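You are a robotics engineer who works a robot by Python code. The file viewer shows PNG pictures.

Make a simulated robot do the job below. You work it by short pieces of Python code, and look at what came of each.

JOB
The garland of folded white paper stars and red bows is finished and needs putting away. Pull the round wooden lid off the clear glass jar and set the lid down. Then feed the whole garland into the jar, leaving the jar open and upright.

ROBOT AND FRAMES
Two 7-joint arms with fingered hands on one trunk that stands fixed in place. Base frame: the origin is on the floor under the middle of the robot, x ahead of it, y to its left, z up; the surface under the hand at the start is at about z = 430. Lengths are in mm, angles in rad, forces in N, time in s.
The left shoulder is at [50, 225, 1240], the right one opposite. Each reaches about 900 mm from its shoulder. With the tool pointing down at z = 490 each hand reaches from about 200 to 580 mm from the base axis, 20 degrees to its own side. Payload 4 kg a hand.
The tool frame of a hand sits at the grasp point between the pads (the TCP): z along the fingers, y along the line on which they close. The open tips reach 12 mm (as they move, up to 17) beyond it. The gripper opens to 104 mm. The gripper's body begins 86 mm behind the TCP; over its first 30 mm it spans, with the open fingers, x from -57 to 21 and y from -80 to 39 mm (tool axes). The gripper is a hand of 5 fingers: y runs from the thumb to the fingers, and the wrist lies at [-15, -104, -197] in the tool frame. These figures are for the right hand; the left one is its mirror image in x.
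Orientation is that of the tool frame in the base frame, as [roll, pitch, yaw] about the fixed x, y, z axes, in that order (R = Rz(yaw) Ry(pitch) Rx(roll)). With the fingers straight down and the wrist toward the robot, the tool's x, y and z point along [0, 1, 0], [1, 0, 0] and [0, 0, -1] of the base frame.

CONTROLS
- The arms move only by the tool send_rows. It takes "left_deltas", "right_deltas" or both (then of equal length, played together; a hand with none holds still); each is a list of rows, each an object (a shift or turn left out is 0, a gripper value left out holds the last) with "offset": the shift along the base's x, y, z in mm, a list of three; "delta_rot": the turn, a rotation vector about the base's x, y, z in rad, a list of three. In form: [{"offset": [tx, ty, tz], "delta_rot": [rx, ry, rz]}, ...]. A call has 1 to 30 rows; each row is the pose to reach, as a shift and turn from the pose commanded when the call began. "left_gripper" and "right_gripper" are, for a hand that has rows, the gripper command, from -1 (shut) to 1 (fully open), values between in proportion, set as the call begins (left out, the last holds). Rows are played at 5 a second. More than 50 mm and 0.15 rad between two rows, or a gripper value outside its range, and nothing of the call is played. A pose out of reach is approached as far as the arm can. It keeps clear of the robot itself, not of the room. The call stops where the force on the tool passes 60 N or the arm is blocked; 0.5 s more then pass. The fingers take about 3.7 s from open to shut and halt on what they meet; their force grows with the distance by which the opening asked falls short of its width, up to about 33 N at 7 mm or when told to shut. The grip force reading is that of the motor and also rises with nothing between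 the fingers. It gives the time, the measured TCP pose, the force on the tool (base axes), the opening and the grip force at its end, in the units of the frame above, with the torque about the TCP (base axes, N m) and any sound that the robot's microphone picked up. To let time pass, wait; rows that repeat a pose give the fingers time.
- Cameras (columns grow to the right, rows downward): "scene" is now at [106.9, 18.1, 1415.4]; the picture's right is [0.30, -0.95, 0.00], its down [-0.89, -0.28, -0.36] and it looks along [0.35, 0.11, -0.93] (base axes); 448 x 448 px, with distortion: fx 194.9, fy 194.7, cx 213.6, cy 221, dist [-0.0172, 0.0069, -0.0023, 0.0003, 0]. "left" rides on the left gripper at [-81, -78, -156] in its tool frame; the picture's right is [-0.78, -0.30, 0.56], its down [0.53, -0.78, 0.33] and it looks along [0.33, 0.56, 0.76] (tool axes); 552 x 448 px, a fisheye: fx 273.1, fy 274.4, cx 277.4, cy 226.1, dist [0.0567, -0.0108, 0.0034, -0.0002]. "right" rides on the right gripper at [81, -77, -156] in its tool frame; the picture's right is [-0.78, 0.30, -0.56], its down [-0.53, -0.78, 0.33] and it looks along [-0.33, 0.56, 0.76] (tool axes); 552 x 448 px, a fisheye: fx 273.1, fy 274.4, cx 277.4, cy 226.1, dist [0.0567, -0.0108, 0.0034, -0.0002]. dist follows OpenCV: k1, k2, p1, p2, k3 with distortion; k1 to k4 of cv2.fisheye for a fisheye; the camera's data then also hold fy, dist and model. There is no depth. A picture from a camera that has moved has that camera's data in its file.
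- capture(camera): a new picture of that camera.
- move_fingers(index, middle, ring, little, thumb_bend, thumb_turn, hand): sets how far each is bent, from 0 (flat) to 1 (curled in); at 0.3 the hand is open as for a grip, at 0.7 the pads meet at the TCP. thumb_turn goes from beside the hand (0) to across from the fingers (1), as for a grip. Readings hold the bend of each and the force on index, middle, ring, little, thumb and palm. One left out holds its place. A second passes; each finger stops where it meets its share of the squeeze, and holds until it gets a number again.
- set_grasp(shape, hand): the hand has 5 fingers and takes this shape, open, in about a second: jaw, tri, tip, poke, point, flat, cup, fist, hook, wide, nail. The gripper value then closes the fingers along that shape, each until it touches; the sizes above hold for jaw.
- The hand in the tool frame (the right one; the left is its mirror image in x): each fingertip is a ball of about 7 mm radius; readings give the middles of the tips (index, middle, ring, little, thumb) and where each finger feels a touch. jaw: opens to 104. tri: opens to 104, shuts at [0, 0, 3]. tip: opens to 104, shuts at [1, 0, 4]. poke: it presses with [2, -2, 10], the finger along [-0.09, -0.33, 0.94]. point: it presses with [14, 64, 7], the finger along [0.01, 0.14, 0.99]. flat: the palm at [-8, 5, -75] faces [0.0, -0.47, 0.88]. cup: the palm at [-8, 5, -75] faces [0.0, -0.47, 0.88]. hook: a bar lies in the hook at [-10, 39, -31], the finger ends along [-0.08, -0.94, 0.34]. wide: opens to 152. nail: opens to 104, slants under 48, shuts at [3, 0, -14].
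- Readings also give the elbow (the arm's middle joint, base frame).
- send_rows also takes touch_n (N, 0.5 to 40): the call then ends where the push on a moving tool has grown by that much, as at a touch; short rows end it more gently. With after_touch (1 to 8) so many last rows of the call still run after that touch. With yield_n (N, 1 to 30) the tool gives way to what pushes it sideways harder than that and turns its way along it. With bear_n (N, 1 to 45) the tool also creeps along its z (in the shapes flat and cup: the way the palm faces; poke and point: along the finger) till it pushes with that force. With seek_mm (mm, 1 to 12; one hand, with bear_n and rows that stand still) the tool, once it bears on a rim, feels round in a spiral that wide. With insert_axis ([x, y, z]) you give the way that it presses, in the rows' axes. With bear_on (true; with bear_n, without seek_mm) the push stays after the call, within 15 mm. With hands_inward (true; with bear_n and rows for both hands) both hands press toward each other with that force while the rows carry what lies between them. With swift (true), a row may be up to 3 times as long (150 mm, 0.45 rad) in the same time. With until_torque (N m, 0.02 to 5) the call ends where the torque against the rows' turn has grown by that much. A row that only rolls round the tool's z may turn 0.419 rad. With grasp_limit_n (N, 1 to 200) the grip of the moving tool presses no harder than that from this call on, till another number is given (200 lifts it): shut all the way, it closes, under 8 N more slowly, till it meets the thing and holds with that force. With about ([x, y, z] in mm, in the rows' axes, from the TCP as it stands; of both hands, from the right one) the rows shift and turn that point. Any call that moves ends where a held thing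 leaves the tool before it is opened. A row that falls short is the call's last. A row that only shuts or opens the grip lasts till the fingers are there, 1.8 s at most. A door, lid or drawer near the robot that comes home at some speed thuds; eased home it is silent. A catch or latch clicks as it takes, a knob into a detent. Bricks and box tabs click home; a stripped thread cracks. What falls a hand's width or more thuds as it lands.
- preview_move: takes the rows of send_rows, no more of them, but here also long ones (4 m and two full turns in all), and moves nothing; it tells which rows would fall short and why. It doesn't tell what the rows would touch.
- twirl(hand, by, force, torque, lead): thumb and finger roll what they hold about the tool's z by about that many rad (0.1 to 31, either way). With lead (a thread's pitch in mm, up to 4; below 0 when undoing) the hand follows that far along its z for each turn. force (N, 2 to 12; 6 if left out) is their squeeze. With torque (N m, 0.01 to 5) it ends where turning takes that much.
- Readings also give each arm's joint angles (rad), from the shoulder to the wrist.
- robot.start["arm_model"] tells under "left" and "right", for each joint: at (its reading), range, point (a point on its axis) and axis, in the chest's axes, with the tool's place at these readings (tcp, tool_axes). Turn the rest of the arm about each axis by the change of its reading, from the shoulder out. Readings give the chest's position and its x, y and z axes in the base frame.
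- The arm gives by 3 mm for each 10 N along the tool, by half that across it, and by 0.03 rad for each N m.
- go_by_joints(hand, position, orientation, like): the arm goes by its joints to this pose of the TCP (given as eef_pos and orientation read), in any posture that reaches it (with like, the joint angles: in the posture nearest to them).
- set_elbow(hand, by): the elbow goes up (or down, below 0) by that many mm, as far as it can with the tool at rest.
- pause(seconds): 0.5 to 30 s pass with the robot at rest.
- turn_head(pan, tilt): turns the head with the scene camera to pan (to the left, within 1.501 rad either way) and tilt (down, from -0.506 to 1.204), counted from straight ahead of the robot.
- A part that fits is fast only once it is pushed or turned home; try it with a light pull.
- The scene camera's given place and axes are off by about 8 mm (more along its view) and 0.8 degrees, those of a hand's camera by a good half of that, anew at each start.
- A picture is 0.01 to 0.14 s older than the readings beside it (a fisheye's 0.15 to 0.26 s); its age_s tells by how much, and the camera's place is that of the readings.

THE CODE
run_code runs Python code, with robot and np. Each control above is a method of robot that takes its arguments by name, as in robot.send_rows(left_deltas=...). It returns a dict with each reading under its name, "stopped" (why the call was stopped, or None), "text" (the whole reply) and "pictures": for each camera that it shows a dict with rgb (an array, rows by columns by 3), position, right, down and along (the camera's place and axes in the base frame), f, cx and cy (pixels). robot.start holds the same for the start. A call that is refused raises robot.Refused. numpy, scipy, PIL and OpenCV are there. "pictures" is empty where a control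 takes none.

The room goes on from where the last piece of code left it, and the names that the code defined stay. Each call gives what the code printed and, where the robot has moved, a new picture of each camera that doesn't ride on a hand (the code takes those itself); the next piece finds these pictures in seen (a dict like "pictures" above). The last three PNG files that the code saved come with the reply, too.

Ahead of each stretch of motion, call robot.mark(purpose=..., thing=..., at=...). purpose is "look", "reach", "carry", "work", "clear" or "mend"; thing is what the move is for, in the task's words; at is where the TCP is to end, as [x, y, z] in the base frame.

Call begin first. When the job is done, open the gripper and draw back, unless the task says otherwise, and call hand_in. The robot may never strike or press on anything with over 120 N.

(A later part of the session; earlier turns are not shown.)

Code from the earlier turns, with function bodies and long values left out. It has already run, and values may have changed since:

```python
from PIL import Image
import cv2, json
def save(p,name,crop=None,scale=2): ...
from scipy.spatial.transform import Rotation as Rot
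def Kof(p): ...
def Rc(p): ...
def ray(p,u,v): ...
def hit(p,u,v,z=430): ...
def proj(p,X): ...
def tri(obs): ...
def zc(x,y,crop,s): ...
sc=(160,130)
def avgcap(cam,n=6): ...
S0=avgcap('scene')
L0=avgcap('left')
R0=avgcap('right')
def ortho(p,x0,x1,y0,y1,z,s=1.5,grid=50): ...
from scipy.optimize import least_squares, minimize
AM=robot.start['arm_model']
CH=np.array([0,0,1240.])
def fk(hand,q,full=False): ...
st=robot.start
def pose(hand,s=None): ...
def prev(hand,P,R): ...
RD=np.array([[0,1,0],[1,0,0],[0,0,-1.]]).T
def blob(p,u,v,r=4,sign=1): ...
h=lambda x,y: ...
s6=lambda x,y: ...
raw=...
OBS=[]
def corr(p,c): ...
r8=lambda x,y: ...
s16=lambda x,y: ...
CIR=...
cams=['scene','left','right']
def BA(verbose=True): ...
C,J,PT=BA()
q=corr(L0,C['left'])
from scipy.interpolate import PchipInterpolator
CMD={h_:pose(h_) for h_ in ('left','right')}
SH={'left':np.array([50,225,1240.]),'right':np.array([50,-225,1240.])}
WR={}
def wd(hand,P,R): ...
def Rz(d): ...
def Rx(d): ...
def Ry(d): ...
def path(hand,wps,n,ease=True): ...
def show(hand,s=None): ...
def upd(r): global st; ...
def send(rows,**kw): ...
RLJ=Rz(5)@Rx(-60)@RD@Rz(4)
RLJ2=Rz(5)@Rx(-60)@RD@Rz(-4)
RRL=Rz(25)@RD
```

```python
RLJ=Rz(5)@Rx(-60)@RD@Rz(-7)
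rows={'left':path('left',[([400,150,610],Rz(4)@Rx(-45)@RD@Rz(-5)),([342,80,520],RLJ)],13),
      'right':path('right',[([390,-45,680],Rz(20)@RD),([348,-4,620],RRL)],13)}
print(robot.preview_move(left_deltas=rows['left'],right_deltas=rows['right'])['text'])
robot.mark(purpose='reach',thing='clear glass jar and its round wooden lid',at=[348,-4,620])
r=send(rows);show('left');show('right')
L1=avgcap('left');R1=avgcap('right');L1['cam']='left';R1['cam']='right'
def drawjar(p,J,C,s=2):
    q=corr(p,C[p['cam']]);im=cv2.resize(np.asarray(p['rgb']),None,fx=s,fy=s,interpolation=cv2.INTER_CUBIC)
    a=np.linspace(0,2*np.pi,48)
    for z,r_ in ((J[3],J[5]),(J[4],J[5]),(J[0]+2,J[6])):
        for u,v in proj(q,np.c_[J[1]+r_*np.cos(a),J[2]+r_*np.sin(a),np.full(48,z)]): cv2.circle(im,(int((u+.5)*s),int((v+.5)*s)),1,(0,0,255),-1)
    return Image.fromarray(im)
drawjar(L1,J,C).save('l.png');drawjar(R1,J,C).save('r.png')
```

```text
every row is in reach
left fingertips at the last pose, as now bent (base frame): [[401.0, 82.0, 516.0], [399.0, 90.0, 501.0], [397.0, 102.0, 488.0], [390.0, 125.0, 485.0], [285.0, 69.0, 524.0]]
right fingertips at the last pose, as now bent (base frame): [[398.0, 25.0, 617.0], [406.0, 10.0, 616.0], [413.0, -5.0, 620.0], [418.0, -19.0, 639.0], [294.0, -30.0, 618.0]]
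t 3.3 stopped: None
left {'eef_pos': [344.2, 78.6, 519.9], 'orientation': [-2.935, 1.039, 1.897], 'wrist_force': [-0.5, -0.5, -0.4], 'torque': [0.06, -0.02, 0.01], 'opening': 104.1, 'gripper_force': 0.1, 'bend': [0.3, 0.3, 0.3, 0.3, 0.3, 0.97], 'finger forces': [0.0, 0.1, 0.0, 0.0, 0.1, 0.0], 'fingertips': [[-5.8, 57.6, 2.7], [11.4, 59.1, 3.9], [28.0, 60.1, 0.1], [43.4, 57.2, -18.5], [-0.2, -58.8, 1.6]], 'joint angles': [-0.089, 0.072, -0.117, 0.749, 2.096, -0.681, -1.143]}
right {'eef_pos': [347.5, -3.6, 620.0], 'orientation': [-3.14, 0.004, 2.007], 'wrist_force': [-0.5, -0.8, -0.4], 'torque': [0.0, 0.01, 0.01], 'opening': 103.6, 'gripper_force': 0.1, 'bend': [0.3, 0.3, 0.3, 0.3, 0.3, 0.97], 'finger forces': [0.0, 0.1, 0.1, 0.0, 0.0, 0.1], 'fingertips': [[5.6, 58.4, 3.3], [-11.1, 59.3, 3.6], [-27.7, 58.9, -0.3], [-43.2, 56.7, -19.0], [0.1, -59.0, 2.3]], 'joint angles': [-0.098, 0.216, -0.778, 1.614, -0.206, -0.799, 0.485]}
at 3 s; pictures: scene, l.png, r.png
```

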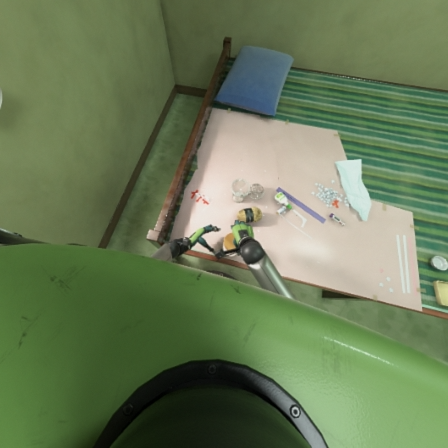

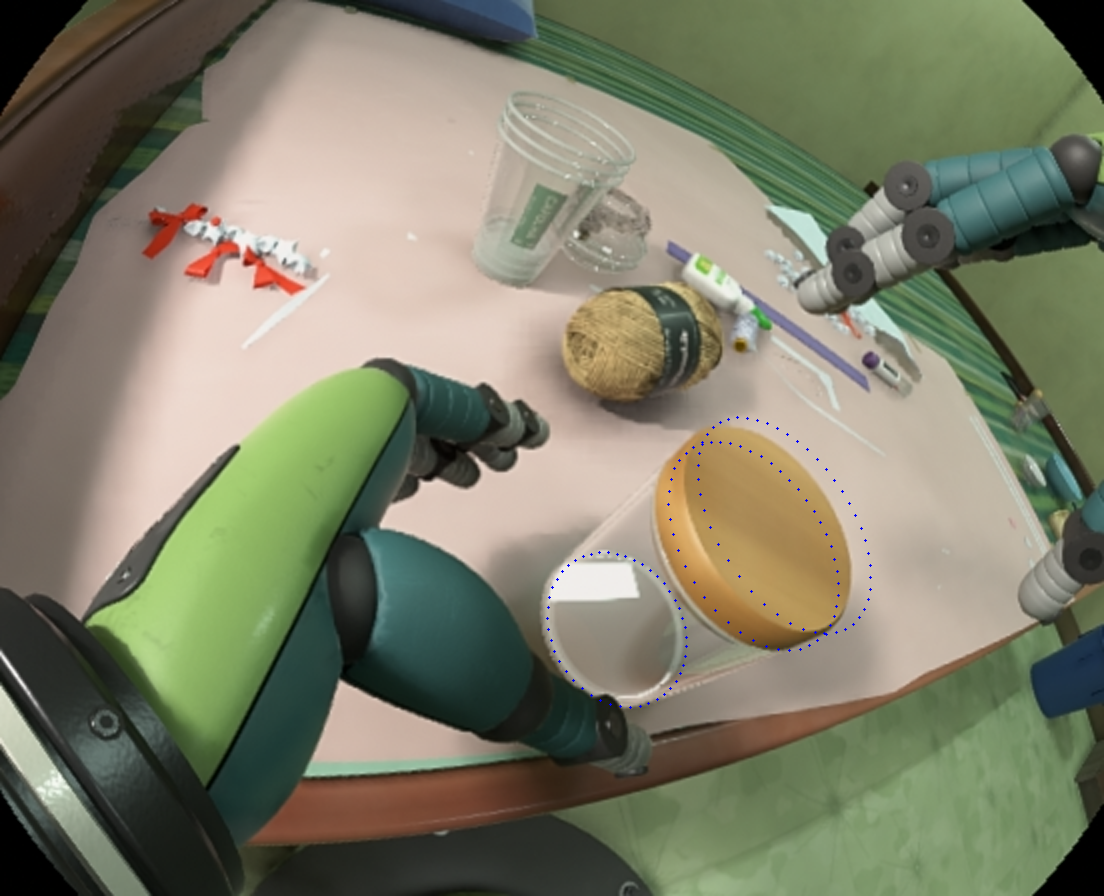

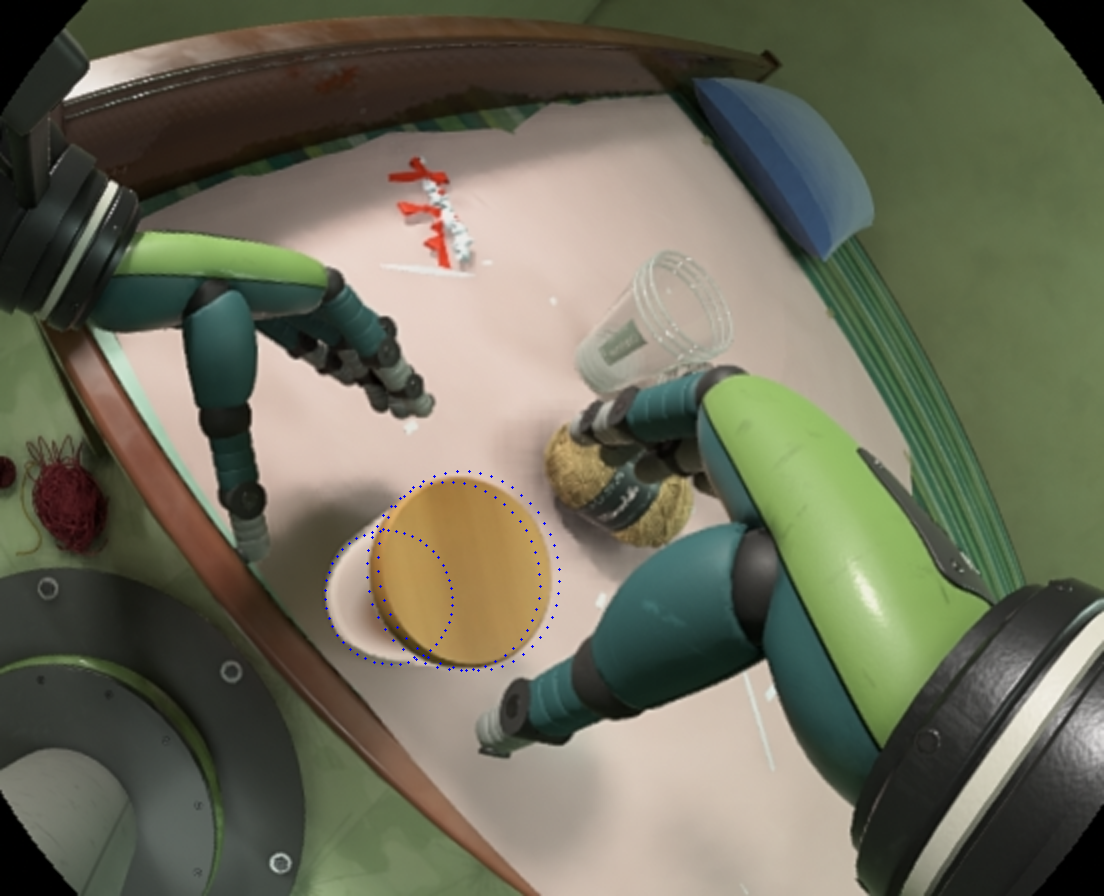

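```python
S1=avgcap('scene');S1['cam']='scene'
def addobs(k,p,uv,sign=1,r=4):
    b=blob(p,*uv,r=r,sign=sign)
    if np.hypot(b[0]-uv[0],b[1]-uv[1])>1.5: b=uv
    OBS.append((k,p,b))
addobs('g',L1,h(325,253));addobs('g',R1,h(487,262));addobs('f',R1,h(410,426));addobs('c',R1,h(601,600))
addobs('h',L1,h(412,236));addobs('h',R1,h(553,300));addobs('h',L0,h(852,527));addobs('e',L1,h(472,153))
CIR+=[('top',L1,[h(*a) for a in [(730,427),(770,440),(812,478),(842,530),(851,578),(835,620),(800,632),(760,618),(720,580),(692,530),(685,480),(697,443)]]),
('low',L1,[h(*a) for a in [(656,500),(662,535),(685,585),(720,624),(755,645),(780,650)]]),
('bot',L1,[h(*a) for a in [(541,610),(548,578),(548,655)]]),
('top',R1,[h(*a) for a in [(460,476),(510,493),(545,545),(551,590),(535,635),(500,662),(465,665),(420,648),(388,605),(378,560),(395,510),(425,484)]]),
('low',R1,[h(*a) for a in [(370,575),(382,620),(410,650)]]),
('bot',R1,[h(*a) for a in [(326,597),(335,560),(338,636),(365,658)]])]
C,J,PT=BA()
a=drawjar(L1,J,C).crop((500,380,920,760));b=drawjar(R1,J,C).crop((280,380,700,760))
Image.fromarray(np.hstack([a,b])).resize((1260,570)).save('s.png')
save(L1,'l.png',(65,90,175,160),10)
save(R1,'r.png',(180,70,260,150),12)
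```

```text
scene [1.12 3.92 0.06] [-0.43  0.05 -0.15]
left [ 2.52 -0.02  7.55] [ 0.04 -0.1  -0.2 ]
right [-1.76 -1.02 -2.31] [-0.42  0.02  0.12]
zs,jx,jy,zt,zl,rl,rb [431.82 349.05  -1.34 551.75 536.78  43.93  44.17] [1.67 1.9  1.3  1.5  1.56 0.19 0.43] rms 0.6776968858097083 2.7793067141339876
at 3 s; pictures: s.png, l.png, r.png
```

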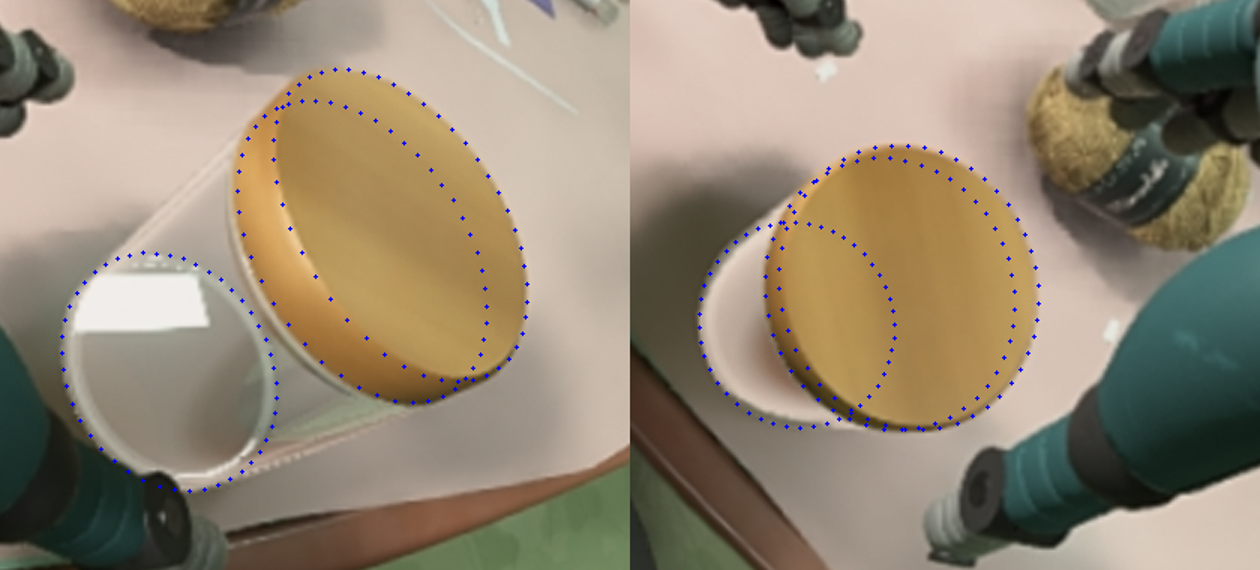

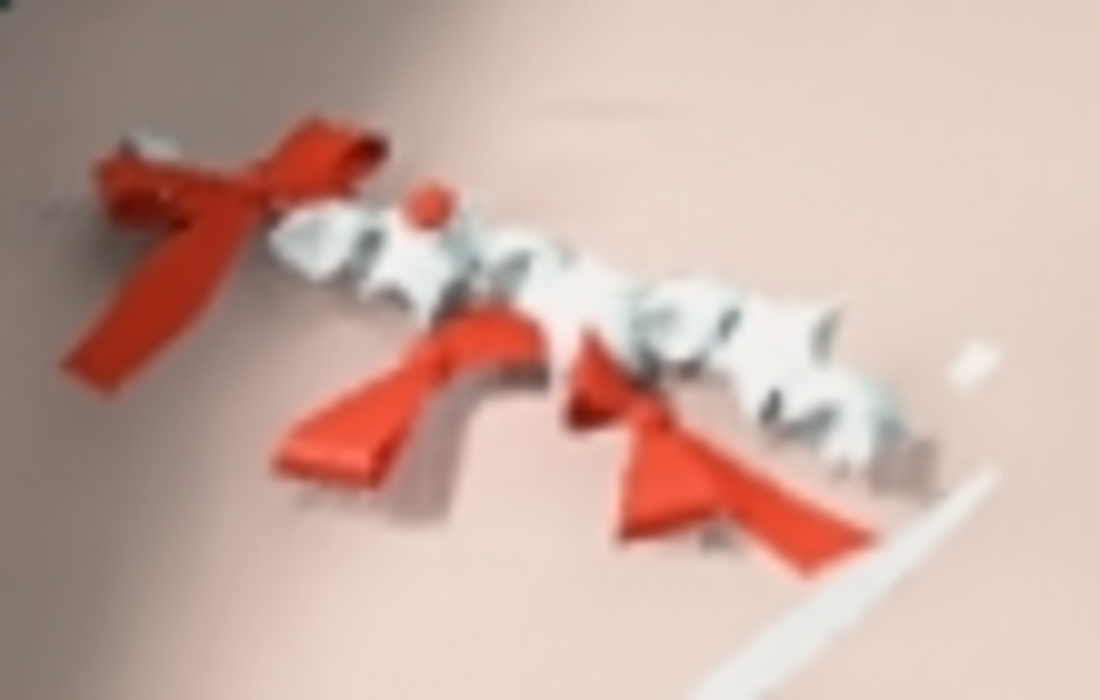

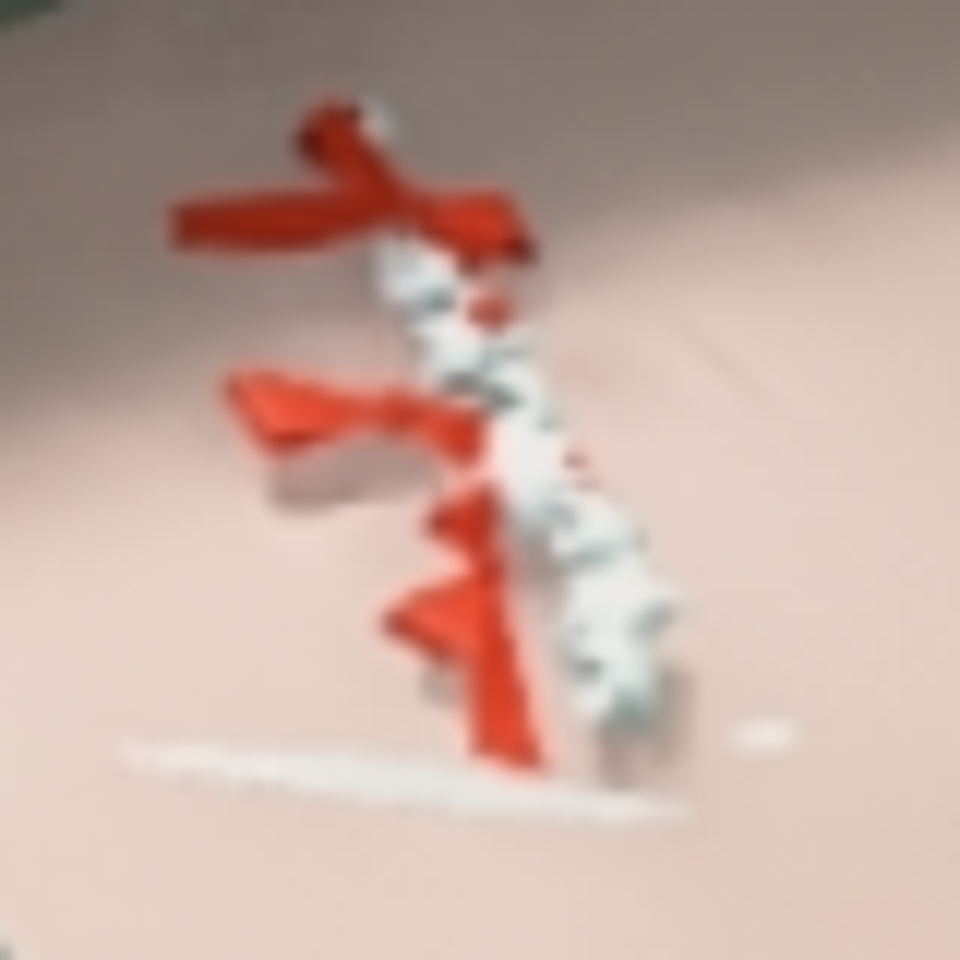

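```python
RLJ=Rz(2)@Rx(-60)@RD@Rz(-8)
PL=np.array([348.5,-3,501])
print(wd('left',PL,RLJ), PL+RLJ@[-81,-78,-156])
rows={'left':path('left',[([347,35,507],RLJ),(PL,RLJ)],8)}
print(robot.preview_move(left_deltas=rows['left'])['text'])
robot.mark(purpose='reach',thing='clear glass jar',at=PL.tolist())
r=send(rows);show('left')
L2=avgcap('left',3);R2=avgcap('right',3);L2['cam']='left';R2['cam']='right'
drawjar(L2,J,C).save('l.png');drawjar(R2,J,C).save('r.png')
```

```text
670.1648115063036 [279.45  84.21 657.87]
every row is in reach
left fingertips at the last pose, as now bent (base frame): [[408.0, -3.0, 496.0], [406.0, 4.0, 481.0], [404.0, 16.0, 469.0], [398.0, 40.0, 466.0], [291.0, -12.0, 506.0]]
t 5.2 stopped: None
left {'eef_pos': [349.1, -3.9, 499.2], 'orientation': [-2.9, 1.032, 1.887], 'wrist_force': [0.6, 1.1, 0.7], 'torque': [-0.02, 0.0, 0.0], 'opening': 104.2, 'gripper_force': 0.0, 'bend': [0.3, 0.3, 0.3, 0.3, 0.3, 0.97], 'finger forces': [1.1, 0.1, 0.0, 0.0, 0.1, 0.0], 'fingertips': [[-6.1, 59.1, 2.8], [11.4, 59.1, 3.9], [28.0, 60.1, 0.1], [43.4, 57.2, -18.5], [-0.2, -58.8, 1.6]], 'joint angles': [0.066, -0.061, -0.154, 0.45, 2.201, -0.667, -1.361], 'touch': [[-8.1, 39.8, -29.2], None, None, None, None]}
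at 5 s; pictures: scene, l.png, r.png
```

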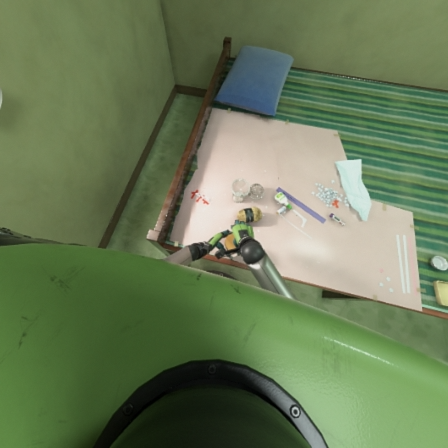

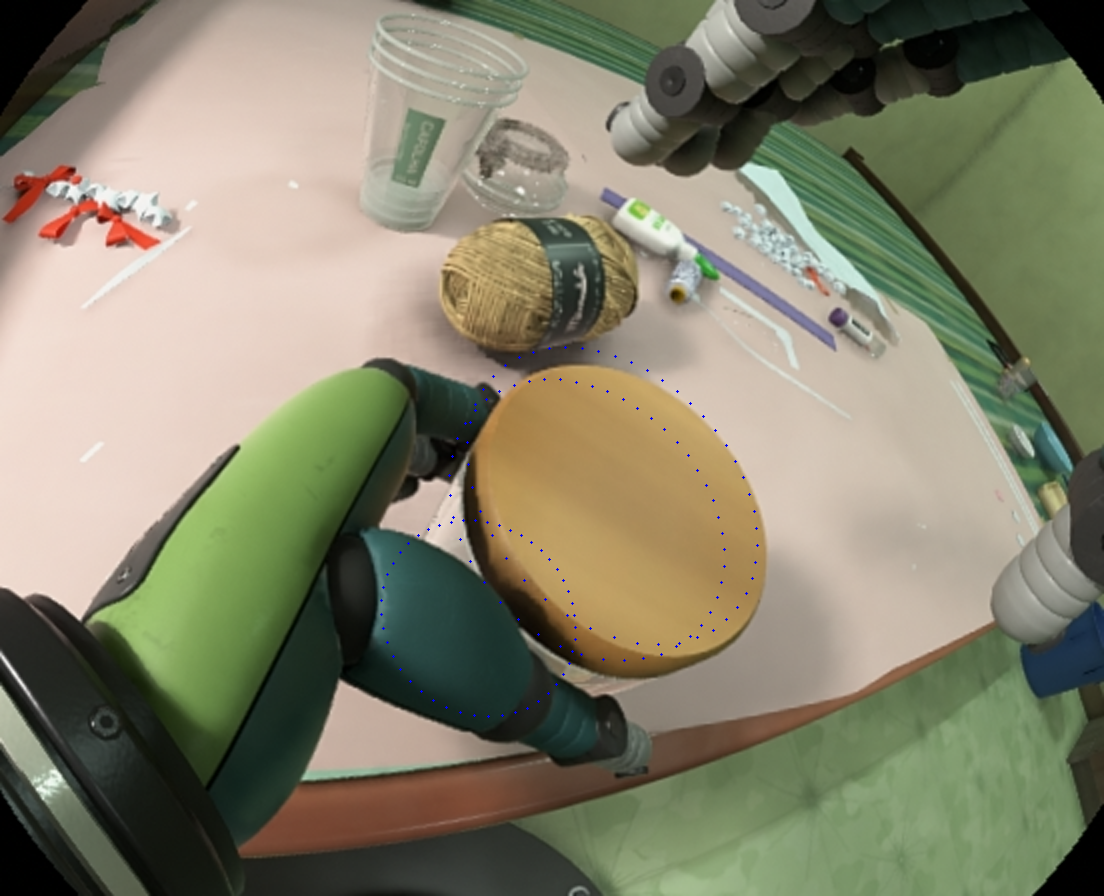

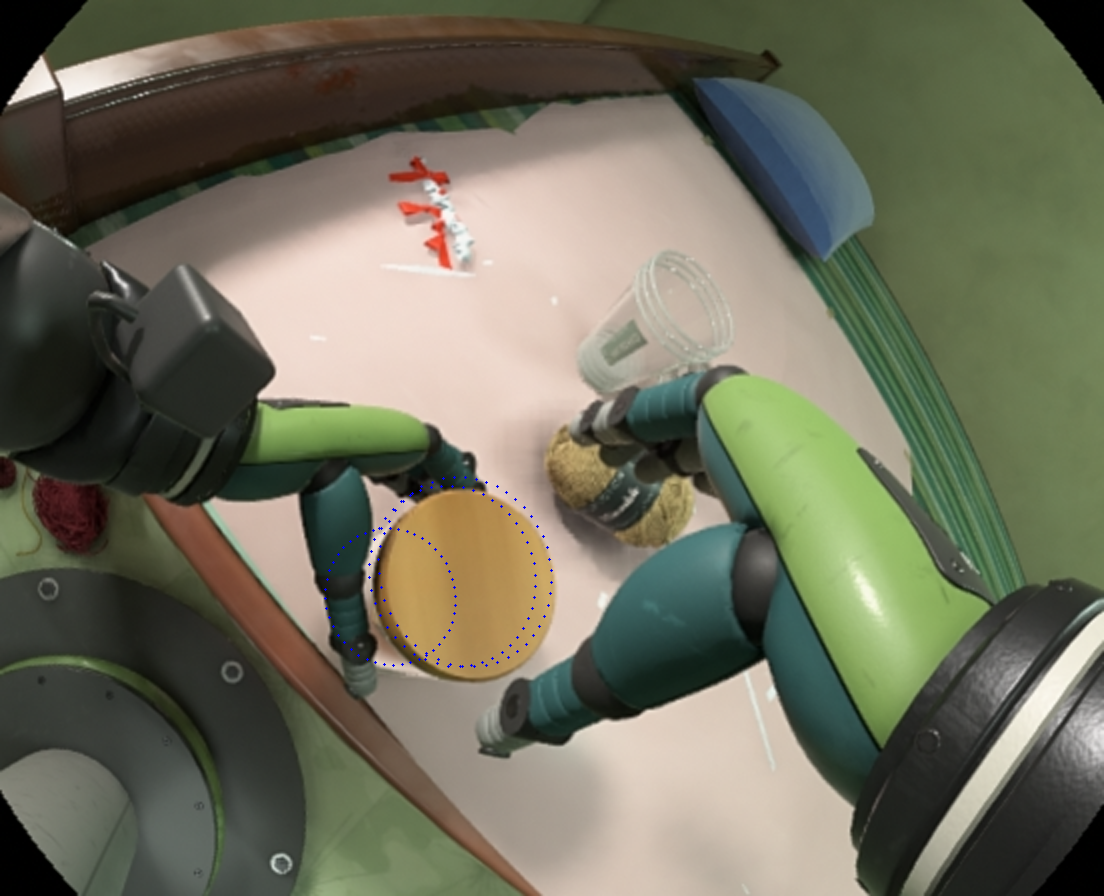

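```python
robot.mark(purpose='work',thing='clear glass jar (hold it)',at=(CMD['left'][0]+[3,0,0]).tolist())
r=send({'left':[{'offset':[1.5,0,0]}]+[{'offset':[3,0,0]}]*5},left_gripper=-1,grasp_limit_n=20);show('left')
L2=avgcap('left',3);R2=avgcap('right',3);L2['cam']='left';R2['cam']='right'
def lidfit(p,J,z=None):
    q=corr(p,C[p['cam']]);im=np.asarray(p['rgb']);hsv=cv2.cvtColor(im,cv2.COLOR_RGB2HSV)
    m=((hsv[...,0]>10)&(hsv[...,0]<26)&(hsv[...,1]>95)&(hsv[...,2]>50)).astype(np.uint8)
    m=cv2.morphologyEx(m,cv2.MORPH_OPEN,np.ones((3,3)))
    a=np.linspace(0,2*np.pi,60)
    def hull(x,y,rr=0): return cv2.convexHull(np.vstack([proj(q,np.c_[x+(J[5]+rr)*np.cos(a),y+(J[5]+rr)*np.sin(a),np.full(60,z)]) for z in (J[3],J[4])]).astype(np.float32))
    cs,_=cv2.findContours(m,0,1);c=np.vstack(cs)[:,0].astype(float)
    H=hull(J[1],J[2],10);c=np.array([u for u in c if cv2.pointPolygonTest(H,tuple(u),False)>0])[::2]
    def f(x):
        H=hull(*x);return [cv2.pointPolygonTest(H,tuple(u),True)-.5 for u in c]
    s=least_squares(lambda x:f(x-1000),J[1:3]+1000,loss='cauchy',diff_step=1e-4);return s.x-1000,np.median(abs(s.fun))
a,b=lidfit(L2,J),lidfit(R2,J);print(a,b)
J2=J.copy();J2[1:3]=b[0]
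drawjar(L2,J2,C).save('l.png');drawjar(R2,J2,C).save('r.png')
```

```text
t 6.5 stopped: None
left {'eef_pos': [352.8, -3.9, 500.5], 'orientation': [-2.9, 1.029, 1.887], 'wrist_force': [-0.2, -1.2, 1.4], 'torque': [0.02, -0.11, 0.01], 'opening': 91.1, 'gripper_force': 19.4, 'bend': [0.34, 0.34, 0.36, 0.37, 0.36, 0.98], 'finger forces': [10.9, 5.6, 3.2, 0.1, 20.2, 0.0], 'fingertips': [[-4.9, 53.0, 3.5], [10.7, 53.3, 4.5], [27.4, 52.2, -0.1], [42.9, 51.5, -15.4], [-0.6, -48.1, 3.7]], 'joint angles': [0.079, -0.045, -0.225, 0.443, 2.286, -0.653, -1.379], 'touch': [[-7.2, 42.3, -18.8], [11.5, 49.9, 4.9], [27.9, 47.2, 2.3], None, [-2.6, -41.0, -21.8]], 'mean force': [-0.8, 0.35, 0.85]}
(array([349.79,  -4.59]), np.float64(0.9222398947113704)) (array([349.88,  -7.12]), np.float64(0.46461170998839363))
at 7 s; pictures: scene, l.png, r.png
```

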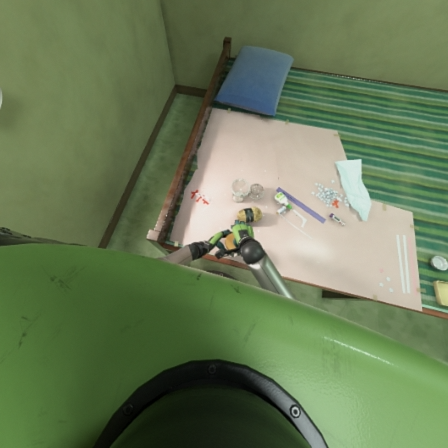

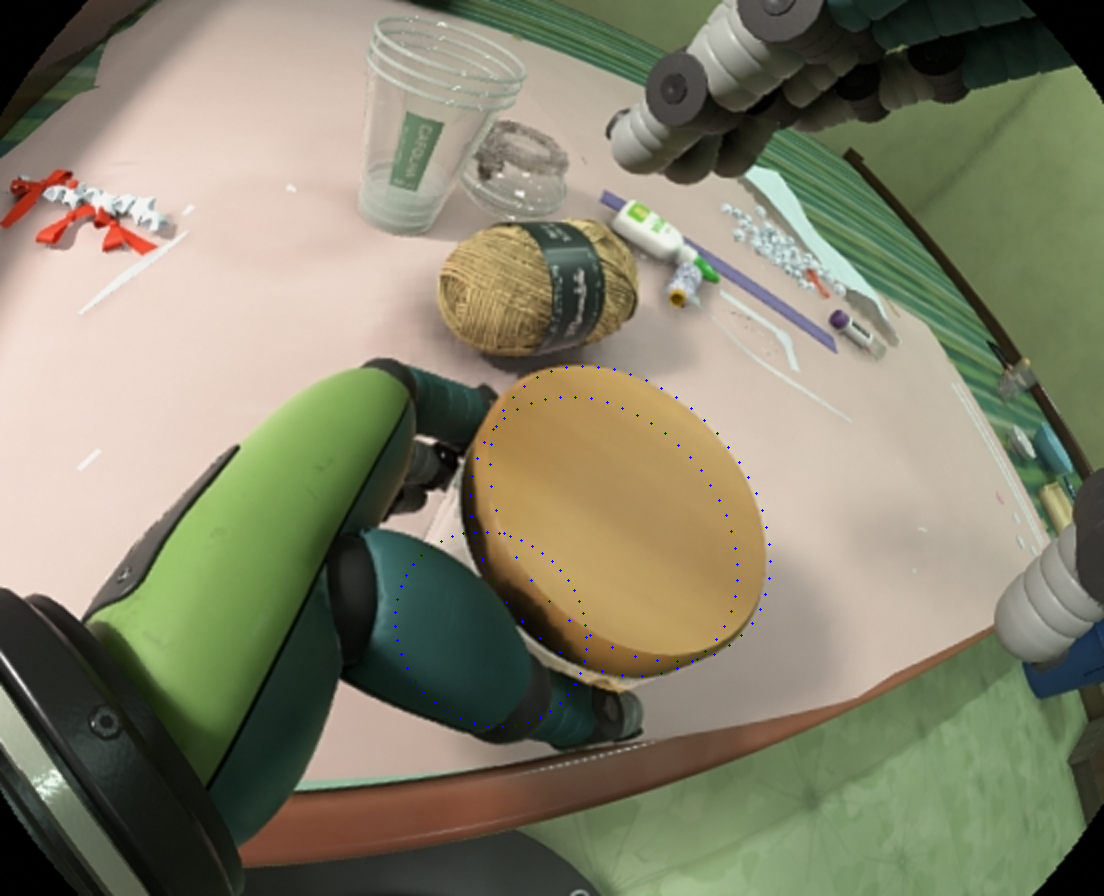

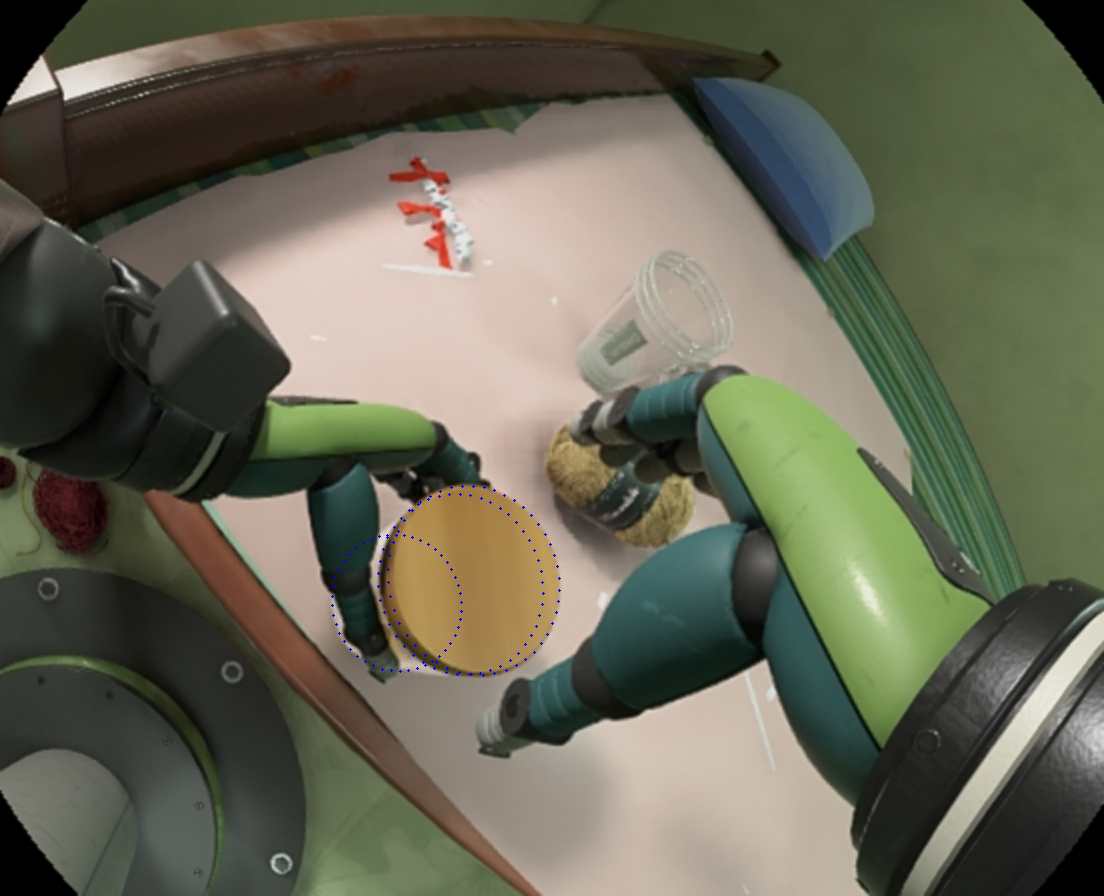

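```python
RRL=Rz(22)@RD
PR=np.array([349,-2.7,548.5])
rows={'right':path('right',[(PR,RRL)],8)}
print(robot.preview_move(right_deltas=rows['right'])['text'])
robot.mark(purpose='reach',thing='round wooden lid',at=PR.tolist())
r=send(rows);show('right');show('left')
L3=avgcap('left',3);R3=avgcap('right',3);L3['cam']='left';R3['cam']='right'
drawjar(L3,J2,C).save('l.png');drawjar(R3,J2,C).save('r.png')
```

```text
every row is in reach
right fingertips at the last pose, as now bent (base frame): [[400.0, 24.0, 546.0], [408.0, 9.0, 545.0], [414.0, -7.0, 549.0], [418.0, -22.0, 568.0], [294.0, -25.0, 547.0]]
t 8.6 stopped: None
right {'eef_pos': [347.3, -2.2, 550.4], 'orientation': [-3.137, 0.002, 1.956], 'wrist_force': [-0.5, -0.6, 0.1], 'torque': [-0.03, -0.01, -0.03], 'opening': 103.6, 'gripper_force': 0.1, 'bend': [0.3, 0.3, 0.3, 0.3, 0.3, 0.97], 'finger forces': [0.0, 0.1, 0.0, 0.0, 0.1, 0.1], 'fingertips': [[5.6, 58.4, 3.3], [-11.1, 59.3, 3.6], [-27.7, 58.9, -0.3], [-43.2, 56.7, -19.0], [0.1, -59.0, 2.3]], 'joint angles': [-0.091, 0.117, -0.728, 1.33, -0.333, -0.6, 0.576], 'mean force': [0.17, -0.13, -0.19]}
left {'eef_pos': [352.6, -3.9, 500.5], 'orientation': [-2.9, 1.029, 1.887], 'wrist_force': [-1.0, 1.2, 1.7], 'torque': [0.02, -0.09, 0.03], 'opening': 91.4, 'gripper_force': 19.6, 'bend': [0.34, 0.35, 0.36, 0.37, 0.36, 0.99], 'finger forces': [10.7, 5.2, 3.5, 0.1, 20.2, 0.0], 'fingertips': [[-5.6, 54.3, 4.3], [10.7, 53.3, 4.5], [26.8, 52.0, 0.9], [42.9, 51.5, -15.4], [1.2, -49.2, 3.5]], 'joint angles': [0.077, -0.045, -0.225, 0.445, 2.286, -0.653, -1.379], 'touch': [[-7.9, 40.9, -20.4], [11.5, 48.5, 4.9], [27.4, 47.5, 2.1], None, [-2.1, -40.9, -22.2]], 'mean force': [-0.8, 0.35, 0.85]}
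at 9 s; pictures: scene, l.png, r.png
```

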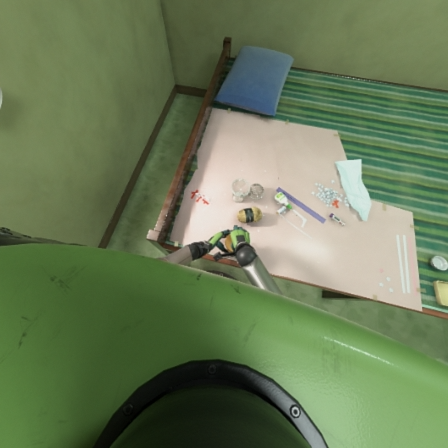

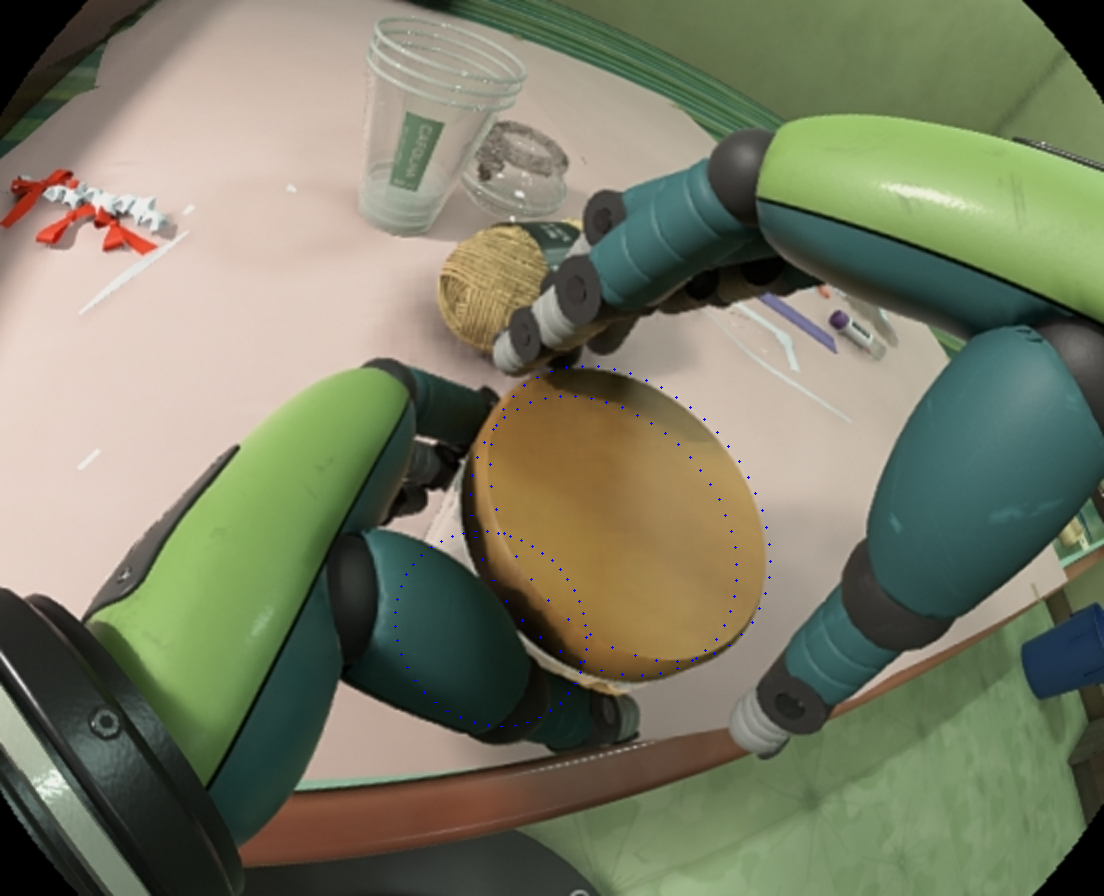

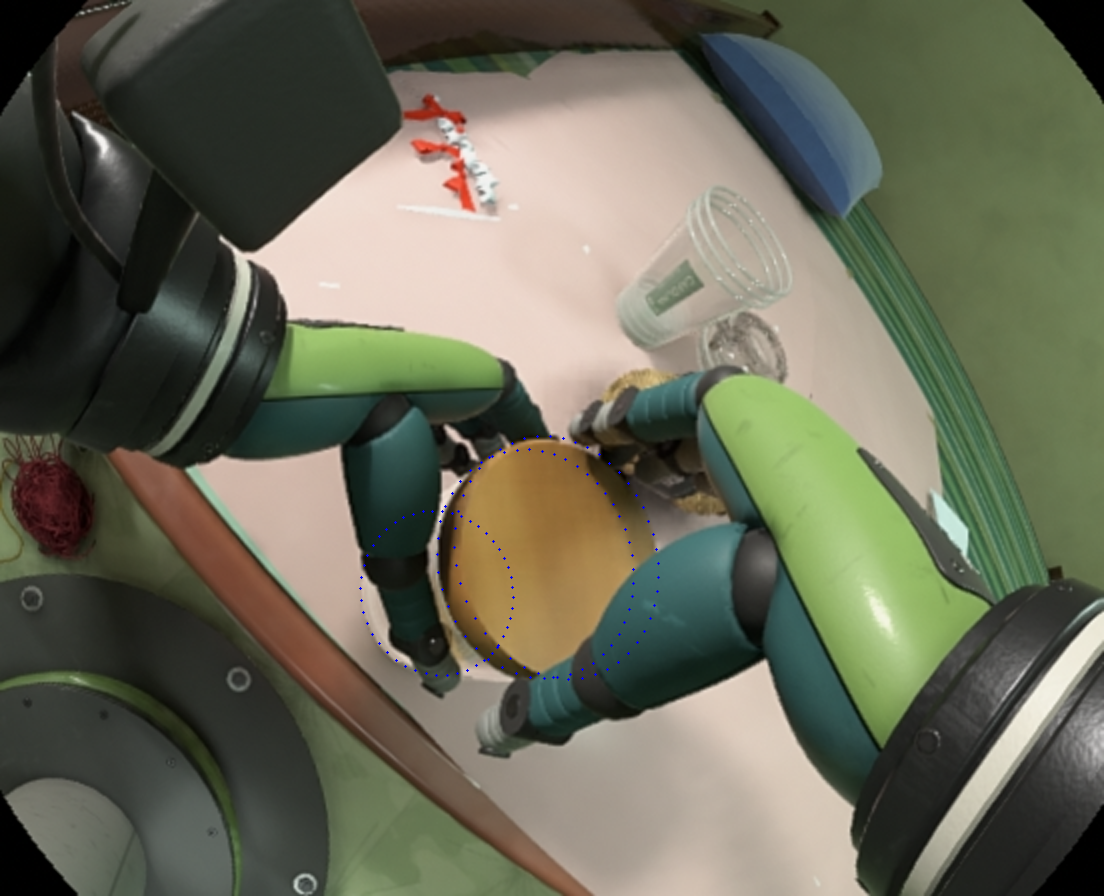

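```python
robot.mark(purpose='reach',thing='round wooden lid',at=[349,-2.5,546])
r=send({'right':[{'offset':[0.5,0.3,-2.5]}]*6},right_gripper=-1,grasp_limit_n=25);show('right');show('left')
L3=avgcap('left',3);L3['cam']='left'
drawjar(L3,J2,C).save('l.png')
P,R=pose('right');print([None if t is None else P+R@t for t in st['right_touch']])
```

```text
t 10.2 stopped: None
right {'eef_pos': [349.1, -1.8, 547.0], 'orientation': [-3.137, 0.002, 1.958], 'wrist_force': [0.6, -0.7, 1.7], 'torque': [-0.02, 0.02, 0.05], 'opening': 85.9, 'gripper_force': 25.0, 'bend': [0.34, 0.34, 0.39, 0.41, 0.43, 0.99], 'finger forces': [14.2, 6.1, 3.1, 0.1, 24.0, 0.0], 'fingertips': [[6.3, 53.5, 3.8], [-10.4, 53.2, 4.7], [-27.8, 48.2, 0.3], [-41.8, 46.6, -14.1], [-0.1, -45.6, 4.3]], 'joint angles': [-0.086, 0.112, -0.726, 1.312, -0.333, -0.592, 0.576], 'mean force': [0.82, 0.22, 0.66], 'touch': [[5.3, 47.6, -2.7], [-10.2, 49.2, 3.7], [-25.9, 43.5, -0.2], None, [0.2, -40.0, 2.1]]}
left {'eef_pos': [352.5, -3.9, 500.5], 'orientation': [-2.904, 1.033, 1.881], 'wrist_force': [0.5, 0.4, 0.2], 'torque': [0.04, -0.15, -0.01], 'opening': 91.3, 'gripper_force': 20.0, 'bend': [0.34, 0.35, 0.36, 0.37, 0.36, 0.99], 'finger forces': [10.8, 5.4, 3.6, 0.1, 20.4, 0.0], 'fingertips': [[-5.6, 54.3, 4.3], [10.7, 53.3, 4.5], [26.8, 52.0, 0.9], [42.9, 51.5, -15.4], [1.2, -49.2, 3.5]], 'joint angles': [0.077, -0.045, -0.223, 0.443, 2.286, -0.654, -1.381], 'touch': [[-8.2, 40.4, -21.0], [11.2, 47.8, 5.2], [27.6, 47.5, 2.3], None, [-1.4, -40.6, -22.5]], 'mean force': [-0.87, 0.17, 0.47]}
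[array([391.18,  21.09, 549.47]), array([398.5 ,   7.32, 543.09]), array([399.16,  -9.36, 547.05]), None, array([311.98, -16.73, 545.08])]
at 10 s; pictures: scene, l.png
```

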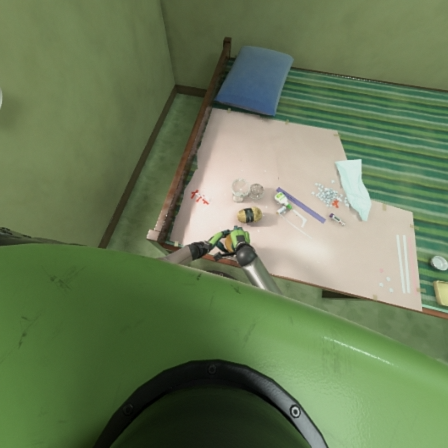

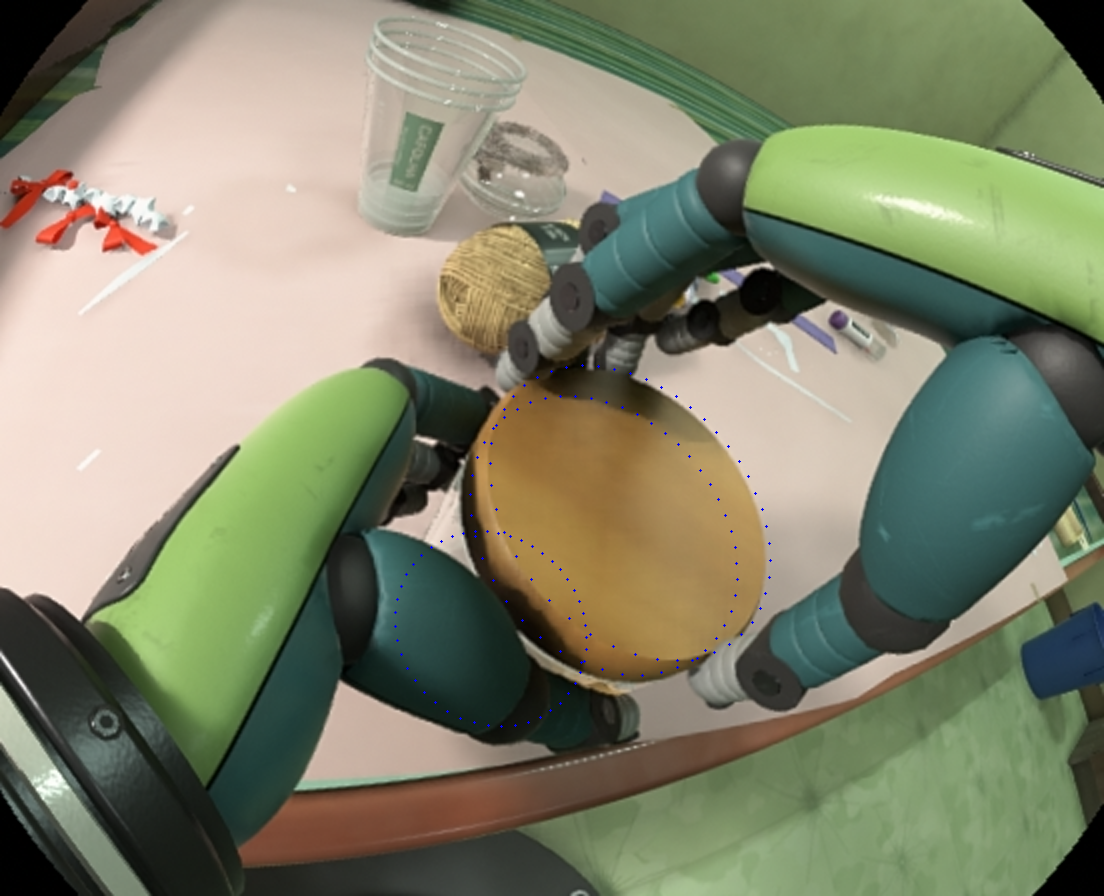

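```python
robot.mark(purpose='work',thing='round wooden lid (pull it off)',at=[349,-2.5,586])
r=send({'right':[{'offset':[0,0,z]} for z in (2,5,8,12,16,21,27,34,40)]});show('right');show('left');print(r['text'][-300:])
L4=avgcap('left',3);L4['cam']='left';R4=avgcap('right',3);R4['cam']='right'
save(L4,'l.png');save(R4,'r.png')
```

```text
t 12.5 stopped: None
right {'eef_pos': [349.5, -1.7, 586.4], 'orientation': [-3.137, 0.002, 1.958], 'wrist_force': [-0.3, 0.5, -0.7], 'torque': [-0.01, 0.04, 0.0], 'opening': 85.8, 'gripper_force': 25.3, 'bend': [0.34, 0.34, 0.39, 0.41, 0.43, 0.99], 'finger forces': [14.0, 6.3, 2.7, 0.1, 23.3, 0.1], 'fingertips': [[6.3, 53.5, 3.8], [-12.0, 53.6, 4.3], [-27.8, 48.2, 0.3], [-43.4, 47.3, -14.1], [0.9, -43.7, 4.8]], 'joint angles': [-0.108, 0.148, -0.735, 1.477, -0.283, -0.71, 0.531], 'mean force': [0.82, 0.22, 0.66], 'touch': [[6.0, 48.5, -3.1], [-9.6, 49.6, 3.4], [-25.8, 42.5, 0.8], None, [0.7, -40.9, 1.8]]}
left {'eef_pos': [352.9, -4.0, 500.5], 'orientation': [-2.907, 1.032, 1.88], 'wrist_force': [0.9, -0.3, -0.6], 'torque': [0.07, -0.16, -0.01], 'opening': 92.0, 'gripper_force': 19.6, 'bend': [0.34, 0.35, 0.36, 0.37, 0.36, 0.98], 'finger forces': [11.0, 6.2, 3.4, 0.0, 19.7, 0.2], 'fingertips': [[-5.6, 54.3, 4.3], [10.7, 53.3, 4.5], [27.0, 51.2, 1.9], [42.9, 51.5, -15.4], [1.0, -49.5, 4.8]], 'joint angles': [0.079, -0.045, -0.223, 0.443, 2.286, -0.654, -1.381], 'touch': [[-8.0, 40.9, -21.3], [11.7, 47.5, 6.4], [27.0, 46.5, 1.8], None, [-2.3, -41.2, -20.5]], 'mean force': [-0.87, 0.17, 0.47]}
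angles: [-0.108, 0.148, -0.735, 1.477, -0.283, -0.71, 0.531]
right_elbow: [26.1, -263.7, 891.1]
right joints allow a turn about the tool's z of: [0.524, -3.84]
chest position: [0.6, 1.5, 1239.8]
chest axes: [[1.0, 0.0, 0.0], [0.0, 1.0, 0.0], [0.0, 0.0, 1.0]]
head pan, tilt: [0.307, 1.201]
heard: pop
at 12 s; pictures: scene, l.png, r.png
```

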